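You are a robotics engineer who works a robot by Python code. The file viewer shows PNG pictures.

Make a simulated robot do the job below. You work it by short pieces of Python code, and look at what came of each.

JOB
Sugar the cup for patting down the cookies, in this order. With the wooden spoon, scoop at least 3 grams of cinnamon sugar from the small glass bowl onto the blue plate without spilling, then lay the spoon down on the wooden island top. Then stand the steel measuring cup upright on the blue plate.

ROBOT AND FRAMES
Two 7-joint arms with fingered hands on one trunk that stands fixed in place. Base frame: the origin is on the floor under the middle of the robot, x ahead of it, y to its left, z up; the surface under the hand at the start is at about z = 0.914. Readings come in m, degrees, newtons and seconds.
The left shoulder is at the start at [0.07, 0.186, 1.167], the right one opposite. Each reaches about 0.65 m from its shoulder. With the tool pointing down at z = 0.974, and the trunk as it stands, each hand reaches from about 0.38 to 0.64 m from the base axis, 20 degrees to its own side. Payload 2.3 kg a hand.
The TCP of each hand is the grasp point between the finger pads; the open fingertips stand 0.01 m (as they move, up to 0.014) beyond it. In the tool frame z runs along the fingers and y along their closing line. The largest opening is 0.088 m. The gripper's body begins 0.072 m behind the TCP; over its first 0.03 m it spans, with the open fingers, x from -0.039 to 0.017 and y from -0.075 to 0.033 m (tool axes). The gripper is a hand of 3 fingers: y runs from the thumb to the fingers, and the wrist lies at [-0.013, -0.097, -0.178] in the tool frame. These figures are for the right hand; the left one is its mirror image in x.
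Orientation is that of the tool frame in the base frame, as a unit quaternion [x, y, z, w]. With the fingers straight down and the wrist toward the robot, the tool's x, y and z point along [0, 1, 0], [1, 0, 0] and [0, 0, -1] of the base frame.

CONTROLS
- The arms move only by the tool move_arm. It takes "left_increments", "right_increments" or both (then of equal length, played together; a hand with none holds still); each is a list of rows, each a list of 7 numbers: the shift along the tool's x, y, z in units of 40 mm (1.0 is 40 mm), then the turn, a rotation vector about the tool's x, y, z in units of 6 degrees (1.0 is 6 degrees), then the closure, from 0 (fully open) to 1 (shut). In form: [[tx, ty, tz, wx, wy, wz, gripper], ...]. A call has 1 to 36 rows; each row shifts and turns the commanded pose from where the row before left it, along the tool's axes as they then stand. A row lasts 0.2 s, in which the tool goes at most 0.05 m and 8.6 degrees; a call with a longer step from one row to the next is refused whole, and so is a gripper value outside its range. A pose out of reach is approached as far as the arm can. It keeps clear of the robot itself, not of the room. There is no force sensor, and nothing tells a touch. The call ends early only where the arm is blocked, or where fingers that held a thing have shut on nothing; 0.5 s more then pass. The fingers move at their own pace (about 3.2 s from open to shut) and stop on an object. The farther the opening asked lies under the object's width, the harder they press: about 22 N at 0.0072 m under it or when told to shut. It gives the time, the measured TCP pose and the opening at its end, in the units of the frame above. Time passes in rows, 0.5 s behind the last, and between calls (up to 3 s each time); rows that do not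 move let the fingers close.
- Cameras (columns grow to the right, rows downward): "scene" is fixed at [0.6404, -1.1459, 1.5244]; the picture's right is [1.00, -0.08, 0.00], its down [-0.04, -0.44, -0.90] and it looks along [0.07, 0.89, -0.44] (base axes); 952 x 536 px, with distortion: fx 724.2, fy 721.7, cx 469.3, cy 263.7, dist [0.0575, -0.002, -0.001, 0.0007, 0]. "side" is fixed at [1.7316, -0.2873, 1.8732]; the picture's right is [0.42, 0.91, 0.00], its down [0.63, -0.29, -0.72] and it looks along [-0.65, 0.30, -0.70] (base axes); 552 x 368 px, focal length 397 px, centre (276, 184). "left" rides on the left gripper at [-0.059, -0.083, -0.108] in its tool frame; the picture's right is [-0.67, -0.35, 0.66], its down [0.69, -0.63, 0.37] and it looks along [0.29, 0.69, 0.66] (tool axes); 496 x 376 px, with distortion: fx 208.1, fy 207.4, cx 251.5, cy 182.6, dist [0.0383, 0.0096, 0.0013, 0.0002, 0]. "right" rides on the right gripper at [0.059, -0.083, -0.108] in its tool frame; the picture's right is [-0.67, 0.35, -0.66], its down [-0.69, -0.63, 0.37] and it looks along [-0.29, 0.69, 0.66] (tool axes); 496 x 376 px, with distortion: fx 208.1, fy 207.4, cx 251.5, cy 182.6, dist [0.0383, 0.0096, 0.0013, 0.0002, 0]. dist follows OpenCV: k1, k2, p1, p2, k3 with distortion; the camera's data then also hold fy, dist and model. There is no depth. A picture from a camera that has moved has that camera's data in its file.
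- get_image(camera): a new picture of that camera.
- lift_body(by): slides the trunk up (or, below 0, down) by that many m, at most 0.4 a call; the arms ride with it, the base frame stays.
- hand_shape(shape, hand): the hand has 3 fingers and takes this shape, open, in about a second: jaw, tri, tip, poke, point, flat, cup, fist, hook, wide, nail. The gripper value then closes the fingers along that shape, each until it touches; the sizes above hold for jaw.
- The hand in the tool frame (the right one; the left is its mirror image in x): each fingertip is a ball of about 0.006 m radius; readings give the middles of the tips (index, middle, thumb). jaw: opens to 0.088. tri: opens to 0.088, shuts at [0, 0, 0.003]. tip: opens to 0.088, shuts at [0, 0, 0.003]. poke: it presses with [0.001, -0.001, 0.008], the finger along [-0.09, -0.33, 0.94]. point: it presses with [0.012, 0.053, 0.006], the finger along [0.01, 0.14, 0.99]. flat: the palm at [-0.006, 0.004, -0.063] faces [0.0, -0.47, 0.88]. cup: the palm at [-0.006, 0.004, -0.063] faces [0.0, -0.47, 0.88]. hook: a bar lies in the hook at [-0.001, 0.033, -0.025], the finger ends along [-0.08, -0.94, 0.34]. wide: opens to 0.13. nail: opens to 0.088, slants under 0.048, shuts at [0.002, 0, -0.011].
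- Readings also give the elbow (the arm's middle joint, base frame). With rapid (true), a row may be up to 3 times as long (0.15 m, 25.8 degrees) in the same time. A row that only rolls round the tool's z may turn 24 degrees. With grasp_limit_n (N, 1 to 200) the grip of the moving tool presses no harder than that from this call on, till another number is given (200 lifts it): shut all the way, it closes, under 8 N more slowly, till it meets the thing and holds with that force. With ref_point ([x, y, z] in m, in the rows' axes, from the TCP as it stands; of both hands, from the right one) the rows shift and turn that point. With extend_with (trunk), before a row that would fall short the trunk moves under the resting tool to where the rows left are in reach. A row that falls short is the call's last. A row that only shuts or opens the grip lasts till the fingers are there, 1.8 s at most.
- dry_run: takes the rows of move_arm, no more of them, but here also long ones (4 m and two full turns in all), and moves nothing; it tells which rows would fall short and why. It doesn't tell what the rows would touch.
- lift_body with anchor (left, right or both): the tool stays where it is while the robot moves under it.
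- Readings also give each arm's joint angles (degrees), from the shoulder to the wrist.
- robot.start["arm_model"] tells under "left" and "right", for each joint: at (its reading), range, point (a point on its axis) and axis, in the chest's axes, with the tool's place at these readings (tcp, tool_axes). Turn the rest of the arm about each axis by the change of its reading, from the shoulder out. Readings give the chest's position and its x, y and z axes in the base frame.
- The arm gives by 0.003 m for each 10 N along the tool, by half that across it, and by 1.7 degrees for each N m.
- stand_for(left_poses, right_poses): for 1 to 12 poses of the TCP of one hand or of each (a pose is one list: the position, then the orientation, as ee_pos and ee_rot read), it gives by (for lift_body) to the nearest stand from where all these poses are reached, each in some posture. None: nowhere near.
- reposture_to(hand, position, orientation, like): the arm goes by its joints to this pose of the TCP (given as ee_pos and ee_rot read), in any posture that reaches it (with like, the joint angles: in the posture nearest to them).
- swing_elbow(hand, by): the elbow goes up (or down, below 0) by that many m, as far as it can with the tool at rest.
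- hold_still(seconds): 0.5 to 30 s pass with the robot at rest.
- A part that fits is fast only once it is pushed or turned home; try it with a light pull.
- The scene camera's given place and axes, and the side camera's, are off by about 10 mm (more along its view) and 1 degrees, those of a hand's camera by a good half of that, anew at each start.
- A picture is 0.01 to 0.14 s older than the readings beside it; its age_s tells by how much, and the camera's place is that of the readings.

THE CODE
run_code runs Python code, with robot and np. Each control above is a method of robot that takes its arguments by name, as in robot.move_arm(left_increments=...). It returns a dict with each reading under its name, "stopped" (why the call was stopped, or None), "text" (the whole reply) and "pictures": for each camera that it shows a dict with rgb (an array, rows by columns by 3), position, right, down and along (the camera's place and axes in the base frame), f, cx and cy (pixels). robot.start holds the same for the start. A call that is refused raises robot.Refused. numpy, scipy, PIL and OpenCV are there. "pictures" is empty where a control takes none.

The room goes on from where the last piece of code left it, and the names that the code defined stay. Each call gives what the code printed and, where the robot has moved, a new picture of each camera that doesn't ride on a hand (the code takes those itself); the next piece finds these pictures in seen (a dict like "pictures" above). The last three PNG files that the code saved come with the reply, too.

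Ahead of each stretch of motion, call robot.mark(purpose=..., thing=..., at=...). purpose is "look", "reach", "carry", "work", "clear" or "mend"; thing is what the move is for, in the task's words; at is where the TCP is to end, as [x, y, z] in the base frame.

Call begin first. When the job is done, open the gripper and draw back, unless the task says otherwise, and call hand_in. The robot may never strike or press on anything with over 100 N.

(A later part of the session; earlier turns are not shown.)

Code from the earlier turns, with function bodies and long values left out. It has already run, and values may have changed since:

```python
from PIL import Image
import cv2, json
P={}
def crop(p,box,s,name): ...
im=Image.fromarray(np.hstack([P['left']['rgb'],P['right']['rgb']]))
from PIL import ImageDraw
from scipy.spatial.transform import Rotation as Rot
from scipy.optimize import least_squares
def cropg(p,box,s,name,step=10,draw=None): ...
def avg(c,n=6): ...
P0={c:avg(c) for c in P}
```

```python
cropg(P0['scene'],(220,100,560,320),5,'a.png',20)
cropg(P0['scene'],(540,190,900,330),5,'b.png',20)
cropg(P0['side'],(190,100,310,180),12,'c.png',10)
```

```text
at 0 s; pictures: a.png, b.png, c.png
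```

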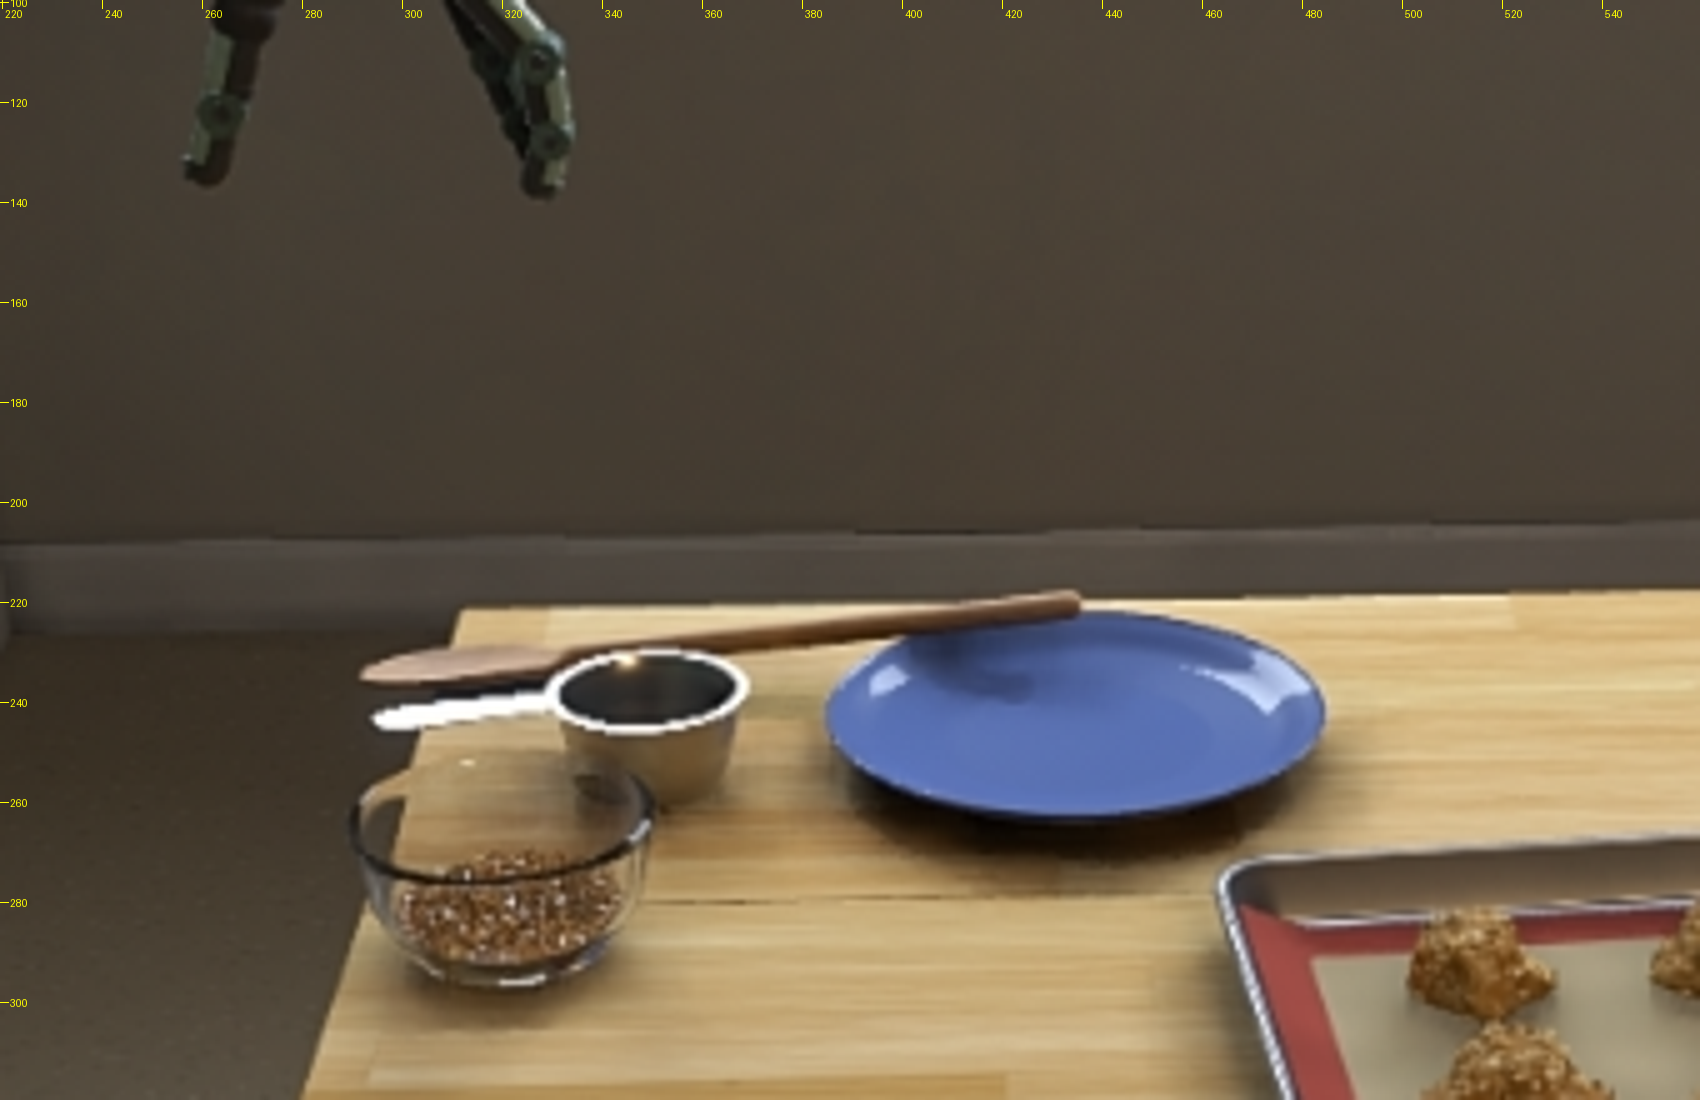

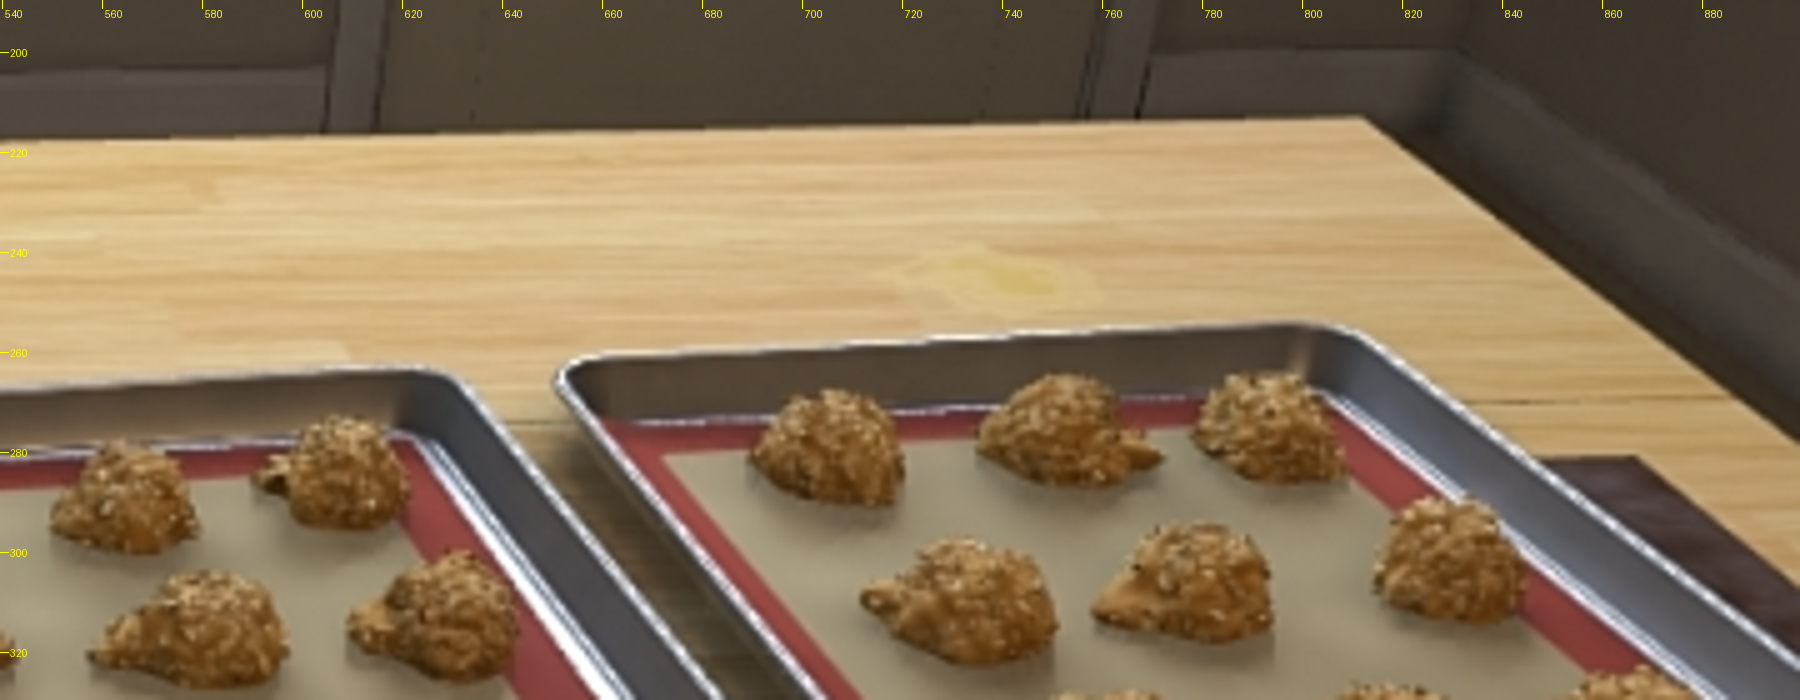

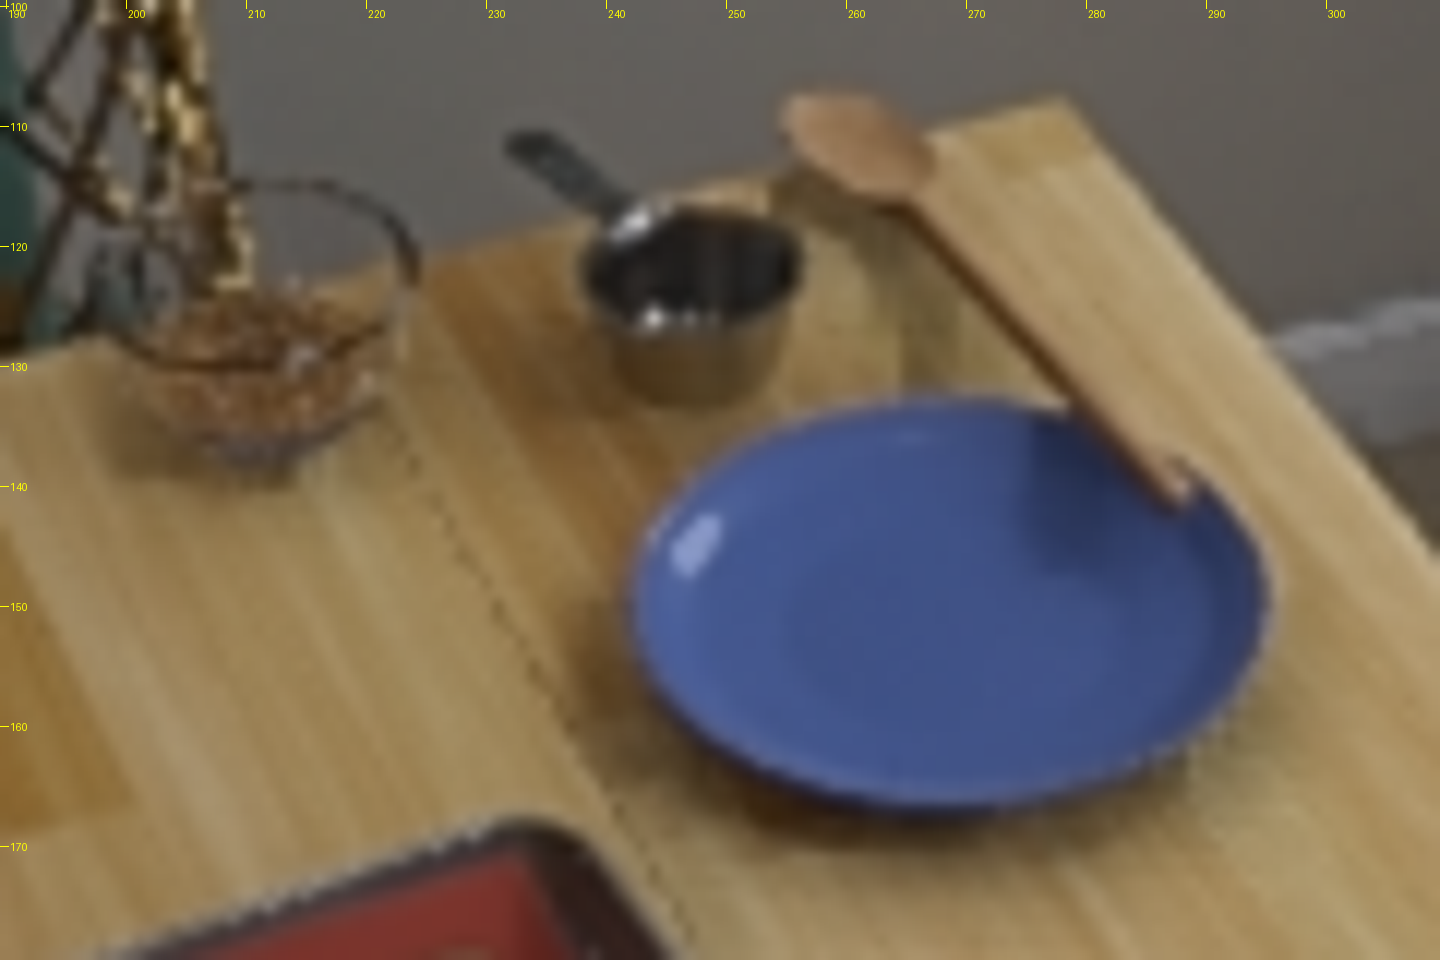

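```python
def Z(x,y,b0,b1,s): return np.array([x/s+b0-.5,y/s+b1-.5])
L4=lambda x,y:Z(x,y,190,0,4); R4=lambda x,y:Z(x,y,0,0,4); D4=lambda x,y:Z(x,y,70,0,4); S5=lambda x,y:Z(x,y,220,100,5); S5b=lambda x,y:Z(x,y,540,190,5)
L6=lambda x,y:Z(x,y,260,85,6); R5=lambda x,y:Z(x,y,0,45,5); S11=lambda x,y:Z(x,y,280,205,11); D12=lambda x,y:Z(x,y,190,100,12)
CAMS=['scene','side','left','right']
CORR={c:np.zeros(6) for c in CAMS}
def campose(p,c,corr=None):
    k=(corr or CORR)[c]
    R=np.array([p['right'],p['down'],p['along']]).T
    U,_,V=np.linalg.svd(R);R=U@V
    return np.array(p['position'])+R@k[:3], R@Rot.from_rotvec(k[3:]).as_matrix()
PO=0.0
def proj(p,c,X,corr=None):
    t,R=campose(p,c,corr)
    q=(np.atleast_2d(X)-t)@R
    x=q[:,0]/q[:,2];y=q[:,1]/q[:,2]
    d=p.get('dist',np.zeros(5)); r2=x*x+y*y; k=1+d[0]*r2+d[1]*r2**2+d[4]*r2**3
    xd=x*k+2*d[2]*x*y+d[3]*(r2+2*x*x); yd=y*k+d[2]*(r2+2*y*y)+2*d[3]*x*y
    return np.stack([xd*p['f']+p['cx']-PO,yd*p.get('fy',p['f'])+p['cy']-PO],1)
def ray(p,c,uv,corr=None):
    t,R=campose(p,c,corr)
    K=np.array([[p['f'],0,p['cx']-PO],[0,p.get('fy',p['f']),p['cy']-PO],[0,0,1.]])
    uv=np.atleast_2d(np.array(uv,float))
    n=cv2.undistortPointsIter(uv[:,None,:],K,np.array(p.get('dist',np.zeros(5)),float),None,None,(3,50,1e-9))[:,0]
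    d=np.c_[n,np.ones(len(n))]@R.T
    return t,d/np.linalg.norm(d,axis=1)[:,None]
def onz(p,c,uv,z,corr=None):
    t,d=ray(p,c,uv,corr); return t+d*((z-t[2])/d[:,2])[:,None]
def tri(obs):
    A=np.zeros((3,3));b=np.zeros(3)
    for p,c,uv in obs:
        t,d=ray(p,c,uv);d=d[0];M=np.eye(3)-np.outer(d,d);A+=M;b+=M@t
    X=np.linalg.solve(A,b)
    f=lambda X:np.concatenate([proj(p,c,X)[0]-uv for p,c,uv in obs])
    s=least_squares(f,X); return s.x,s.fun
OBS={
'A':dict(left=L6(405,1147),side=D12(1066,95),scene=S11(357,185)),
'B':dict(left=L4(65,351),right=R4(934,37),side=D4(1582,1347),scene=S5b(1364,117)),
'C':dict(side=D4(67,625),scene=np.array([228.5,475.5])),
'S':dict(left=L4(1187,663),right=R4(152,1048)),
'D1':dict(left=L4(924,207),right=R4(822,814),side=D4(524,669),scene=S5(1005,1073)),
'D2':dict(left=L4(1003,130),right=R4(867,853),side=D4(485,680)),
'J':dict(left=L4(222,594),right=R4(493,108),side=D4(1046,694),scene=S5(1510,594)),
'M':dict(left=L4(644,279),right=R4(824,619),side=D4(641,719),scene=S5(1311,959)),
'end':dict(left=L6(131,434),right=R5(425,101),side=D12(1183,497),scene=S5(1080,602)),
'c1':dict(left=L4(617,211),right=R4(897,596),side=D4(632,763),scene=S5(1470,965)),
'c2':dict(left=L4(530,192),right=R4(944,531),side=D4(675,833),scene=S5b(130,502)),
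'c3':dict(left=L4(454,195),right=R4(967,468),side=D4(732,894),scene=S5b(345,477)),
}
TABLE=['A','B','C','S','D1','D2','J']
st=robot.start
def tips(r,h): return np.array(r[h+'_ee_pos'])+Rot.from_quat(r[h+'_ee_rot']).apply(np.array(r[h+'_fingertips']))
tl,tr=tips(st,'left'),tips(st,'right')
KN=[('scene',tr[2],S5(208,168),1.),('scene',tr[1],S5(540,181),1.),('side',tl[0],D4(763,180),1.),('side',tl[1],D4(780,179),1.),('side',tr[1],D4(467,286),1.),('side',tr[0],D4(483,281),1.),
('left',tl[0],L4(181,686),2),('left',tl[1],L4(141,735),2),('right',tr[0],R4(1052,693),2),('right',tr[1],R4(1095,737),2)]
for c,X,uv,s in KN: print(c,proj(P0[c],c,X)[0],uv)
names=list(OBS)
X0=np.array([tri([(P0[c],c,uv) for c,uv in OBS[n].items()])[0] for n in names])
def prior(corr):
    r=[]
    for c in CAMS:
        k=1 if c in('scene','side') else .55
        r+=list(corr[c][:3]/(np.array([.007,.007,.012])*k))+list(corr[c][3:]/(np.radians(.7)*k))
    return r
def res(v):
    corr={c:v[6*i:6*i+6] for i,c in enumerate(CAMS)}; zt=v[24]; X=v[25:].reshape(-1,3)
    r=prior(corr)+[(zt-.914)/.002]
    for n,x in zip(names,X):
        for c,uv in OBS[n].items(): r+=list((proj(P0[c],c,x,corr)[0]-uv)/(1.5 if n[0]=='c' else .6))
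        if n in TABLE: r.append((x[2]-zt)/.0003)
    for c,x,uv,s in KN: r+=list((proj(P0[c],c,x,corr)[0]-uv)/s)
    return np.array(r)
s=least_squares(res,np.r_[np.zeros(24),.914,X0.ravel()],x_scale=.01)
print(s.cost,len(s.fun),s.x[24])
CORR={c:s.x[6*i:6*i+6] for i,c in enumerate(CAMS)}
for c in CAMS: print(c,CORR[c][:3],np.degrees(CORR[c][3:]))
for n,x in zip(names,s.x[25:].reshape(-1,3)): print(n,x,{c:np.round(proj(P0[c],c,x)[0]-uv,1) for c,uv in OBS[n].items()})
for c,X,uv,_ in KN: print(c,proj(P0[c],c,X)[0]-uv)
ba0=s.x.copy()
```

```text
scene [256.7325 127.8474] [261.1 133.1]
scene [322.4065 129.8927] [327.5 135.7]
side [261.0583  43.9113] [260.25  44.5 ]
side [264.6181  43.4614] [264.5   44.25]
side [187.6175  71.6689] [186.25  71.  ]
side [191.5467  70.3733] [190.25  69.75]
left [240.0117 175.2678] [234.75 171.  ]
left [229.7748 186.0157] [224.75 183.25]
right [264.837  173.4872] [262.5  172.75]
right [274.1018 184.4181] [273.25 183.75]
9.727838524572961 136 0.9150249487494461
scene [ 0.0034 -0.0072 -0.001 ] [ 0.1895 -0.3664 -0.7949]
side [ 0.0045 -0.0013 -0.0022] [-0.0059  0.0656 -0.3793]
left [0.0031 0.0033 0.0066] [0.2241 0.0831 0.1762]
right [ 0.0015 -0.0003  0.003 ] [-0.2437 -0.0615  0.2584]
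A [0.4067 0.3384 0.915 ] {'left': array([-0.2,  0. ]), 'side': array([-0.2,  0.1]), 'scene': array([-0.1,  0.2])}
B [1.5254 0.3362 0.915 ] {'left': array([-0.,  0.]), 'right': array([0. , 0.1]), 'side': array([-0., -0.]), 'scene': array([ 0. , -0.2])}
C [ 0.4079 -0.4513  0.915 ] {'side': array([-0.2,  0.1]), 'scene': array([-0. , -0.1])}
S [0.4068 0.0551 0.915 ] {'left': array([-0.1,  0.2]), 'right': array([0.1, 0.2])}
D1 [ 0.6399 -0.0792  0.915 ] {'left': array([ 0. , -0.4]), 'right': array([-0.6, -0.4]), 'side': array([ 0.1, -0.3]), 'scene': array([0.1, 0.4])}
D2 [ 0.6404 -0.1173  0.915 ] {'left': array([-0.1,  0.1]), 'right': array([0. , 0.1]), 'side': array([-0.3, -0.1])}
J [0.8664 0.3363 0.915 ] {'left': array([-0.1, -0.2]), 'right': array([0. , 0.1]), 'side': array([0.4, 0.2]), 'scene': array([-0.3,  0.1])}
M [ 0.7499 -0.0062  0.9178] {'left': array([0.2, 0. ]), 'right': array([-0.1,  0.1]), 'side': array([ 0.1, -0.1]), 'scene': array([ 0.2, -0.1])}
end [0.6742 0.2563 0.9484] {'left': array([0.5, 0. ]), 'right': array([ 0.1, -0.3]), 'side': array([0. , 0.2]), 'scene': array([-0., -0.])}
c1 [ 0.8039 -0.0326  0.9275] {'left': array([-0.1,  0.3]), 'right': array([0.1, 0.5]), 'side': array([ 0.2, -0.9]), 'scene': array([0.4, 0.1])}
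c2 [ 0.896  -0.0286  0.9277] {'left': array([-0.4,  0.2]), 'right': array([0.5, 0.2]), 'side': array([ 0.2, -0.5]), 'scene': array([-0.1,  0.4])}
c3 [ 0.9767 -0.0109  0.9271] {'left': array([-0.4,  0.1]), 'right': array([0.6, 0.6]), 'side': array([0.4, 0.2]), 'scene': array([-0.3, -0. ])}
scene [ 0.6736 -0.5459]
scene [-0.4261 -0.3042]
side [ 0.0766 -0.1914]
side [-0.6123 -0.3673]
side [0.4251 0.571 ]
side [0.3616 0.5529]
left [0.7445 0.888 ]
left [ 0.2654 -0.0596]
right [ 0.9495 -0.0366]
right [-0.2914  0.0277]
at 0 s; pictures: none, as the robot has not moved
```

```python
ZT=.915
th=np.linspace(0,2*np.pi,720)
def circ(c,r,n=720):
    t=np.linspace(0,2*np.pi,n); return np.c_[c[0]+r*np.cos(t),c[1]+r*np.sin(t),np.full(n,c[2])]
def dcurve(U,pts):
    # signed distance of pts to polyline U
    out=[]
    A=U[:-1];B=U[1:];D=B-A;L=(D*D).sum(1)+1e-12
    for p in pts:
        t=np.clip(((p-A)*D).sum(1)/L,0,1);Q=A+D*t[:,None];d=np.linalg.norm(Q-p,axis=1);i=d.argmin()
        sg=np.sign(D[i,0]*(p-Q[i])[1]-D[i,1]*(p-Q[i])[0]); out.append(d[i]*(sg if sg else 1))
    return np.array(out)
def fitcirc(obs,x0):
    f=lambda v:np.concatenate([dcurve(proj(p,c,circ(v[:3],v[3])),pts) for p,c,pts in obs])
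    s=least_squares(f,x0,x_scale=.001); return s.x,np.sqrt(np.mean(s.fun**2))
def M(f,l): return np.array([f(*a) for a in l])
bowl_obs=[(P0['right'],'right',M(R5,[(540,766),(640,786),(710,845),(735,920),(710,1010),(630,1088),(470,1134),(360,1106),(300,1050),(282,975),(310,880),(400,802)])),
(P0['left'],'left',M(L4,[(905,482),(925,420),(960,555),(1060,573),(1150,563),(1210,546),(1100,310),(1190,297)])),
(P0['scene'],'scene',M(S11,[(118,660),(150,735),(230,772),(370,785),(540,768),(690,720),(770,620),(745,570)]))]
bowl,e=fitcirc(bowl_obs,[.46,.03,.97,.055]);print('bowl rim mid',bowl,e)
sug_obs=[(P0['right'],'right',M(R5,[(520,833),(600,852),(645,895),(662,950),(640,1030),(570,1090),(480,1110),(400,1092),(350,1040),(333,980),(365,910),(430,865)])),
(P0['left'],'left',M(L4,[(950,515),(975,465),(1030,428),(1100,405),(1190,395)])),
(P0['scene'],'scene',M(S11,[(218,835),(250,785),(330,750),(420,722),(510,712),(600,724),(680,760),(708,810)]))]
sug,e=fitcirc(sug_obs,[.46,.03,.94,.04]);print('sugar',sug,e)
cup_obs=[(P0['right'],'right',M(R5,[(130,409),(250,424),(350,480),(391,555),(350,632),(280,662),(200,670),(30,426)])),
(P0['left'],'left',M(L6,[(650,380),(730,401),(773,470),(700,592),(600,621),(520,594),(481,520),(510,440),(570,398)])),
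(P0['scene'],'scene',M(S11,[(790,268),(900,282),(990,352),(920,428),(750,461),(620,443),(570,325),(660,283)])),
(P0['side'],'side',M(D12,[(579,270),(804,262),(700,205)]))]
cup,e=fitcirc(cup_obs,[.5,.17,.955,.037]);print('cup rim outer',cup,e)
pl_obs=[(P0['right'],'right',M(R5,[(400,68),(550,90),(700,162),(810,272),(859,385),(820,482),(670,530),(520,502),(380,432),(270,320),(228,215),(300,89)])),
(P0['left'],'left',M(L6,[(410,99),(500,127),(554,240),(510,380),(400,492),(290,538),(140,510),(93,400),(130,280),(220,175),(310,120)])),
(P0['scene'],'scene',M(S5,[(825,715),(870,655),(1120,610),(1250,641),(1327,710),(1260,783),(1070,817),(910,789)])),
(P0['side'],'side',M(D12,[(632,600),(700,475),(940,394),(1272,600),(1190,740),(950,808),(730,748)]))]
plate,e=fitcirc(pl_obs,[.66,.18,.935,.09]);print('plate',plate,e)
# spoon head outline
head_obs=[(P0['left'],'left',M(L6,[(525,819),(580,835),(640,880),(690,940),(720,1000),(726,1040),(708,1080),(670,1095),(620,1084),(560,1045),(510,990),(480,930),(472,880)])),
(P0['scene'],'scene',M(S11,[(131,332),(170,303),(240,280),(330,269),(440,265),(520,268),(190,345),(270,345),(380,336),(480,322),(545,305)])),
(P0['side'],'side',M(D12,[(781,115),(800,95),(840,91),(885,100),(920,130),(937,165),(915,192),(860,195),(815,172),(790,145)]))]
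def ell(v,n=360):
    t=np.linspace(0,2*np.pi,n)
    R=Rot.from_euler('ZYX',v[3:6]).as_matrix()
    return v[:3]+np.c_[v[6]*np.cos(t),v[7]*np.sin(t)*(1+v[8]*np.cos(t)),0*t]@R.T
f=lambda v:np.concatenate([dcurve(proj(p,c,ell(v)),pts) for p,c,pts in head_obs])
s=least_squares(f,[.42,.26,.93,0,0,0,.04,.025,0],x_scale=[.001]*3+[.02]*3+[.001,.001,.05]);head=s.x;print('head',head,np.degrees(head[3:6]),np.sqrt(np.mean(s.fun**2)))
print('neck',tri([(P0['left'],'left',L6(481,825)),(P0['scene'],'scene',S11(580,292)),(P0['side'],'side',D12(908,198))]))
print('cup handle tip',tri([(P0['left'],'left',L6(1025,668)),(P0['scene'],'scene',S11(160,434)),(P0['side'],'side',D12(517,135))]))
for c,box,sc,nm in [('left',(260,70,496,285),6,'a.png'),('right',(0,45,200,285),5,'b.png'),('scene',(280,205,500,305),8,'c.png')]:
    cropg(P0[c],box,sc,nm,draw=[(proj(P0[c],c,X),(255,0,0)) for X in [circ(bowl,bowl[3],60),circ(sug,sug[3],40),circ(cup,cup[3],50),circ(plate,plate[3],80),ell(head,50)]])
```

```text
bowl rim mid [0.4645 0.0221 0.9676 0.0513] 0.6940631972171213
sugar [0.4641 0.0215 0.9338 0.0399] 0.6102346405236366
cup rim outer [0.503  0.1589 0.9546 0.0394] 0.37821067281097515
plate [0.6702 0.1786 0.9346 0.1001] 0.3462661658985193
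head [ 0.4177  0.2562  0.9253 -0.0475 -0.0826 -0.1192  0.0419  0.0251 -0.0375] [-2.7233 -4.7354 -6.8268] 0.2636950622385048
neck (array([0.4611, 0.2549, 0.9285]), array([ 0.6117,  0.2925,  0.6369, -0.4285,  0.2245,  0.0056]))
cup handle tip (array([0.4026, 0.1342, 0.9539]), array([ 0.1191,  0.0518,  0.2983,  0.1269,  0.1506, -0.487 ]))
at 0 s; pictures: a.png, b.png, c.png
```

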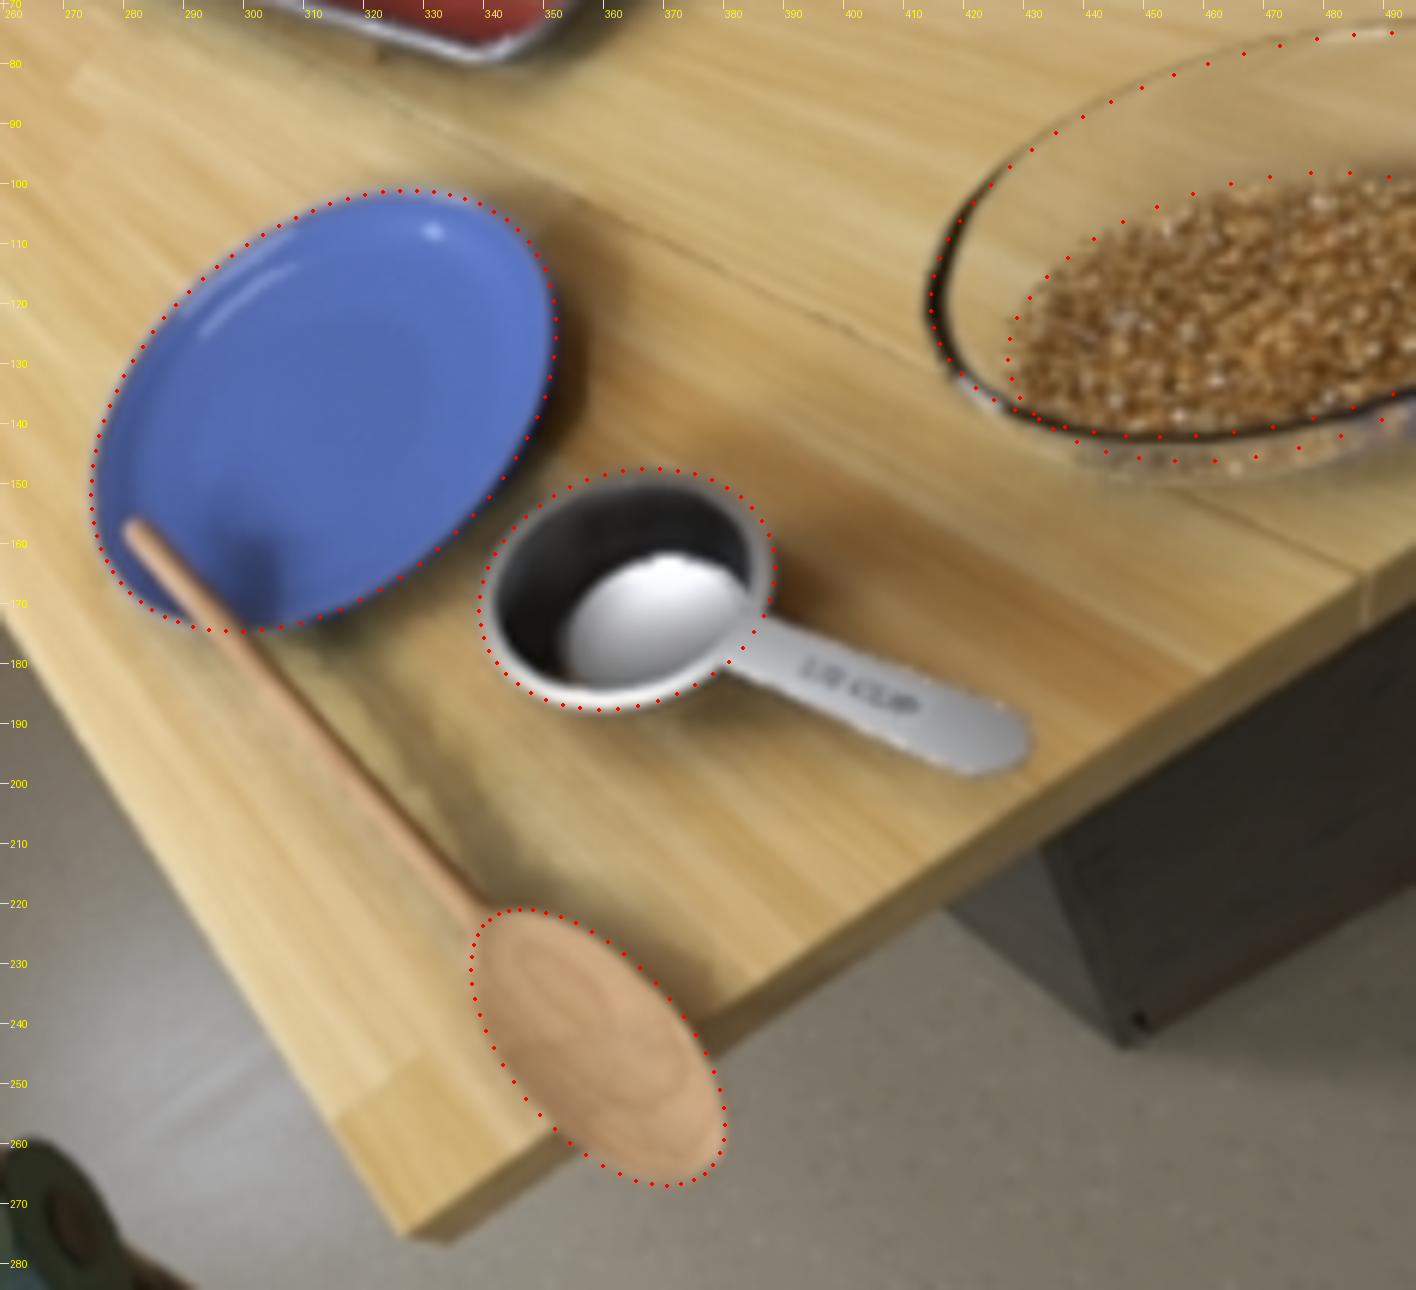

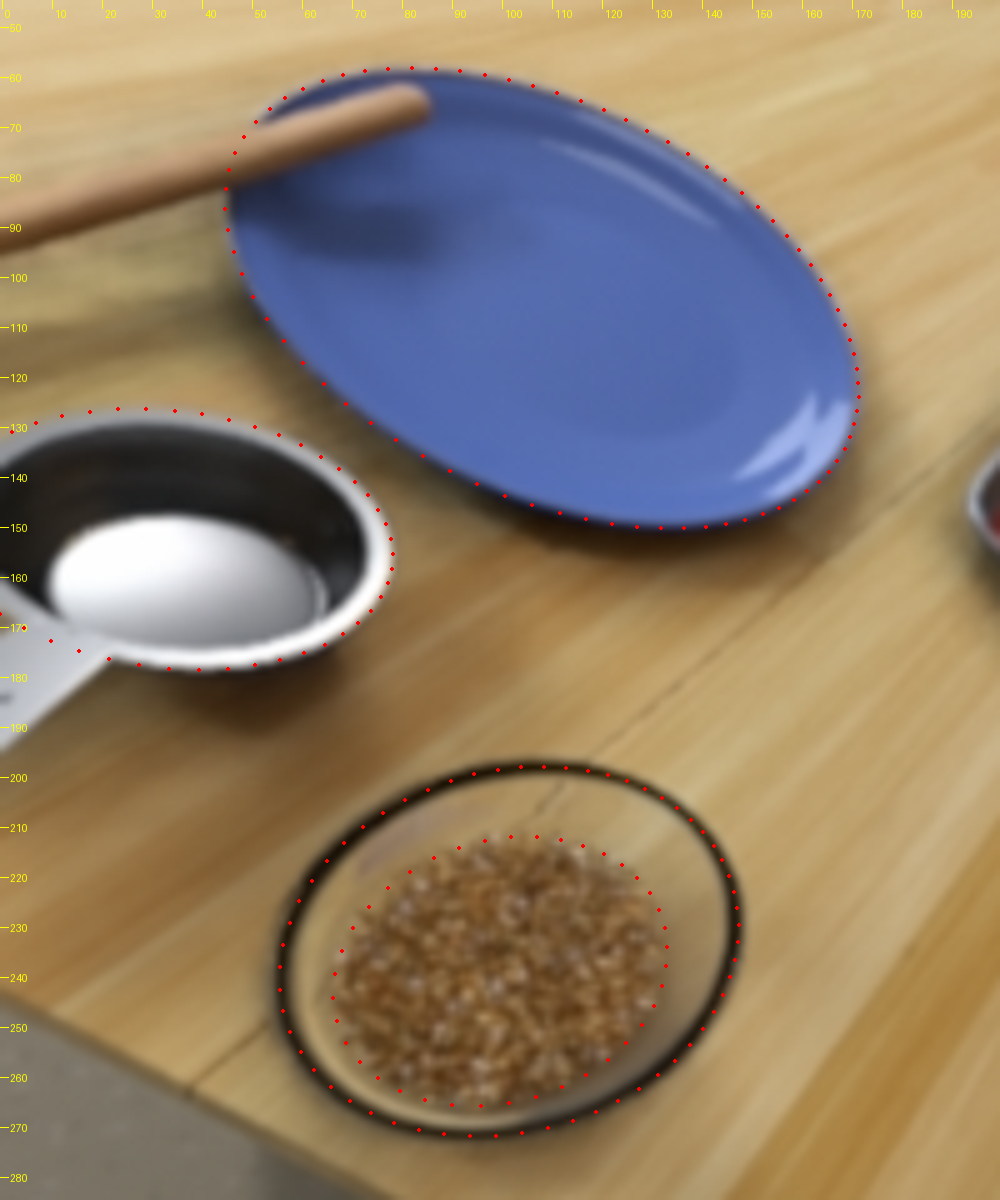

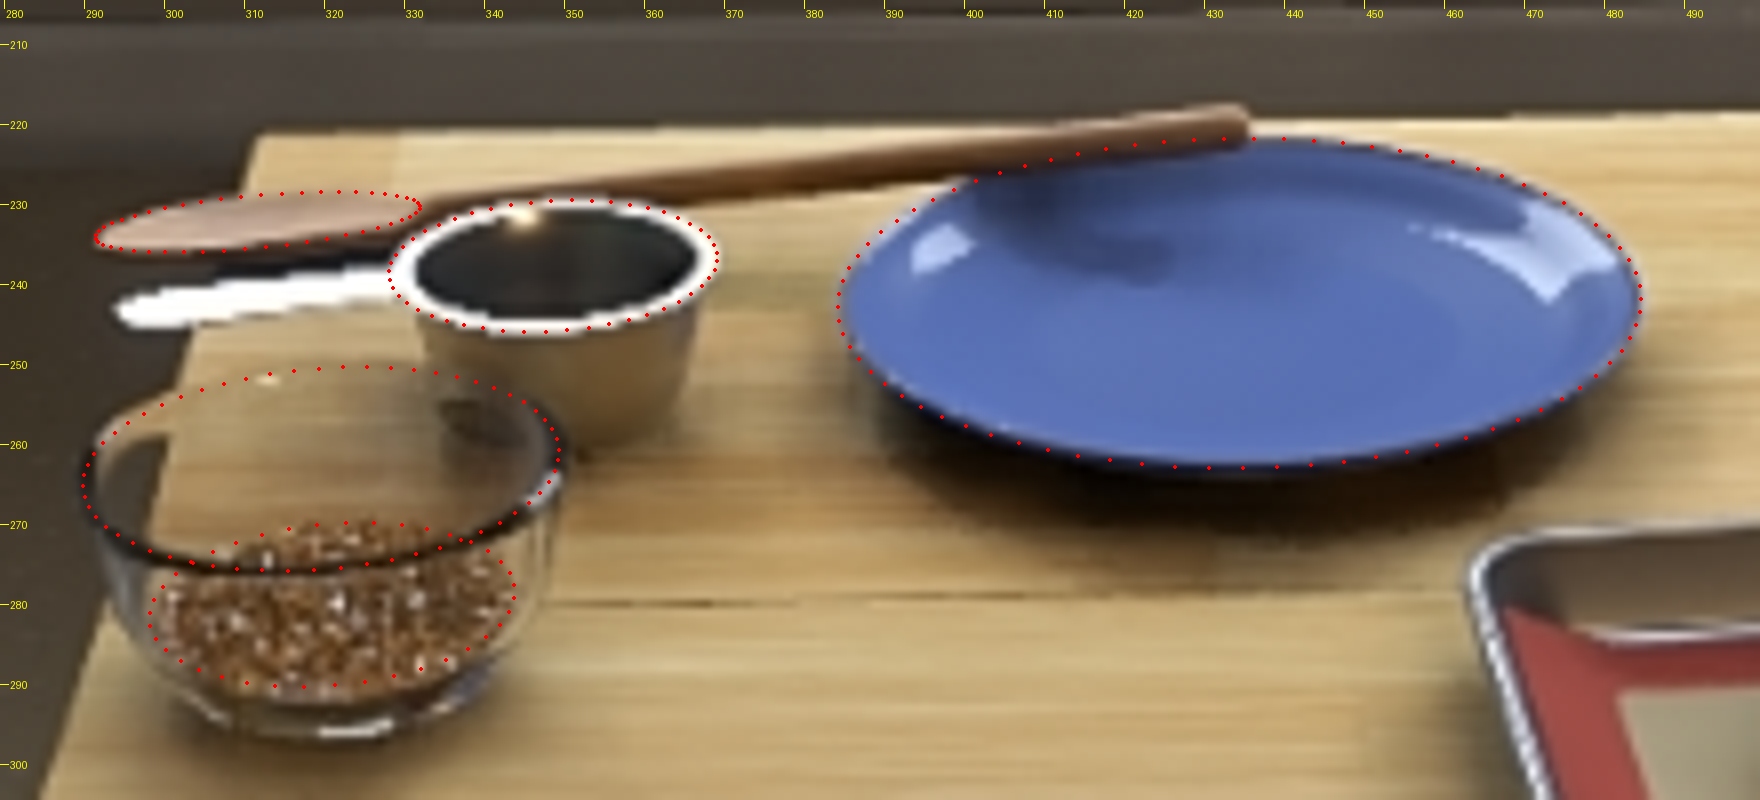

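```python
from scipy.ndimage import map_coordinates, gaussian_filter1d
def unit(v): v=np.array(v,float); return v/np.linalg.norm(v)
def edge_near(p,uv,n,w=2.5):
    ts=np.arange(-w-1,w+1.01,.1); tn=np.array([-n[1],n[0]])
    prof=0
    for o in(-1,0,1):
        pts=uv+ts[:,None]*n+o*tn
        prof=prof+np.stack([map_coordinates(p['rgb'][:,:,k].astype(float),[pts[:,1],pts[:,0]],order=1) for k in range(3)],1)/3
    g=np.linalg.norm(gaussian_filter1d(prof,5,axis=0,order=1),axis=1)*10
    g[:10]=0;g[-10:]=0;i=g.argmax(); return uv+ts[i]*n,g[i]
def handle_edges(p,c,A,B,rA,rB,fr,w=2.0,gmin=8):
    t,R=campose(p,c);out=[]
    for f in fr:
        X=A+(B-A)*f;r=rA+(rB-rA)*f;s=unit(np.cross(B-A,X-t))
        d=unit(proj(p,c,X+.001*unit(B-A))[0]-proj(p,c,X)[0]);n=np.array([-d[1],d[0]])
        for sg in(1,-1):
            uv=proj(p,c,X+sg*r*s)[0]
            if not(4<uv[0]<p['rgb'].shape[1]-4 and 4<uv[1]<p['rgb'].shape[0]-4): continue
            e,g=edge_near(p,uv,n,w)
            if g>gmin: out.append((f,sg,e))
    return out
A=np.array([.461,.255,.9278]);B=np.array([.674,.2563,.9475])
E={'left':handle_edges(P0['left'],'left',A,B,.0045,.006,np.linspace(.05,.95,19)),
'right':handle_edges(P0['right'],'right',A,B,.0045,.006,np.linspace(.4,.95,12)),
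'scene':handle_edges(P0['scene'],'scene',A,B,.0045,.006,np.linspace(.35,.68,8))}
def hres(v):
    a=np.array([A[0],v[0],v[1]]);b=np.array([B[0],v[2],v[3]]);r=[]
    for c in E:
        for f,sg,e in E[c]:
            t,d=ray(P0[c],c,e);s=unit(np.cross(b-a,d[0]))
            r.append(((t-a)@s-sg*(v[4]+(v[5]-v[4])*f))/.0005)
    return np.array(r)
s=least_squares(hres,[A[1],A[2],B[1],B[2],.0045,.006],x_scale=.001,loss='soft_l1');print(s.x,np.sqrt(np.mean(s.fun**2)),len(s.fun))
hv=s.x
# arm model
AM=robot.start['arm_model']
CH=np.array(st['chest position']);CA=np.array(st['chest axes']).T
def fk(q,h='left',ch=None):
    m=AM[h];R=np.eye(3);t=np.zeros(3);pts=[]
    for i in range(7):
        p=np.array(m['point'][i]);pts.append(R@p+t)
        Ri=Rot.from_rotvec(unit(m['axis'][i])*np.radians(q[i]-m['at'][i])).as_matrix()
        t=t+R@(p-Ri@p);R=R@Ri
    c=CH if ch is None else ch
    return c+CA@(R@np.array(m['tcp'])+t),CA@R@np.array(m['tool_axes']).T,c+np.array(pts)@CA.T
p,R,pts=fk(st['left_joint angles']);print(p,R,pts,R.T@(pts[5]-p),np.linalg.norm(pts[3]-pts[1]),np.linalg.norm(pts[5]-pts[3]))
for e in (2,10,20,30,40):
    q=list(st['left_joint angles']);q[3]=e;_,_,pp=fk(q);print(e,np.linalg.norm(pp[5]-pp[1]))
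```

```text
[0.2542 0.9254 0.2583 0.9455 0.0004 0.0068] 4.574514432295331 75
[0.3687 0.2591 1.2249] [[-0.0002  1.      0.0034]
 [ 1.      0.0002  0.0015]
 [ 0.0015  0.0035 -1.    ]] [[0.0702 0.1327 1.1669]
 [0.0702 0.1864 1.1669]
 [0.097  0.2466 1.1859]
 [0.1708 0.3768 1.2475]
 [0.2102 0.3555 1.3032]
 [0.2712 0.2715 1.4024]
 [0.3045 0.2716 1.3586]] [ 0.0127 -0.0968 -0.1779] 0.22999394839162637 0.21248772091741241
2 0.4408033894675166
10 0.44241227317658893
20 0.44139728027660685
30 0.4370283173491854
40 0.42933870692221915
at 0 s; pictures: none, as the robot has not moved
```

```python
cropg(P0['left'],(272,148,352,232),13,'a.png',draw=[([e for f,sg,e in E['left'] if sg>0],(255,0,0)),([e for f,sg,e in E['left'] if sg<0],(0,255,0))])
cropg(P0['right'],(0,52,100,104),14,'b.png',draw=[([e for f,sg,e in E['right'] if sg>0],(255,0,0)),([e for f,sg,e in E['right'] if sg<0],(0,255,0))])
cropg(P0['scene'],(285,210,445,250),12,'c.png',draw=[([e for f,sg,e in E['scene'] if sg>0],(255,0,0)),([e for f,sg,e in E['scene'] if sg<0],(0,255,0))])
```

```text
at 0 s; pictures: a.png, b.png, c.png
```

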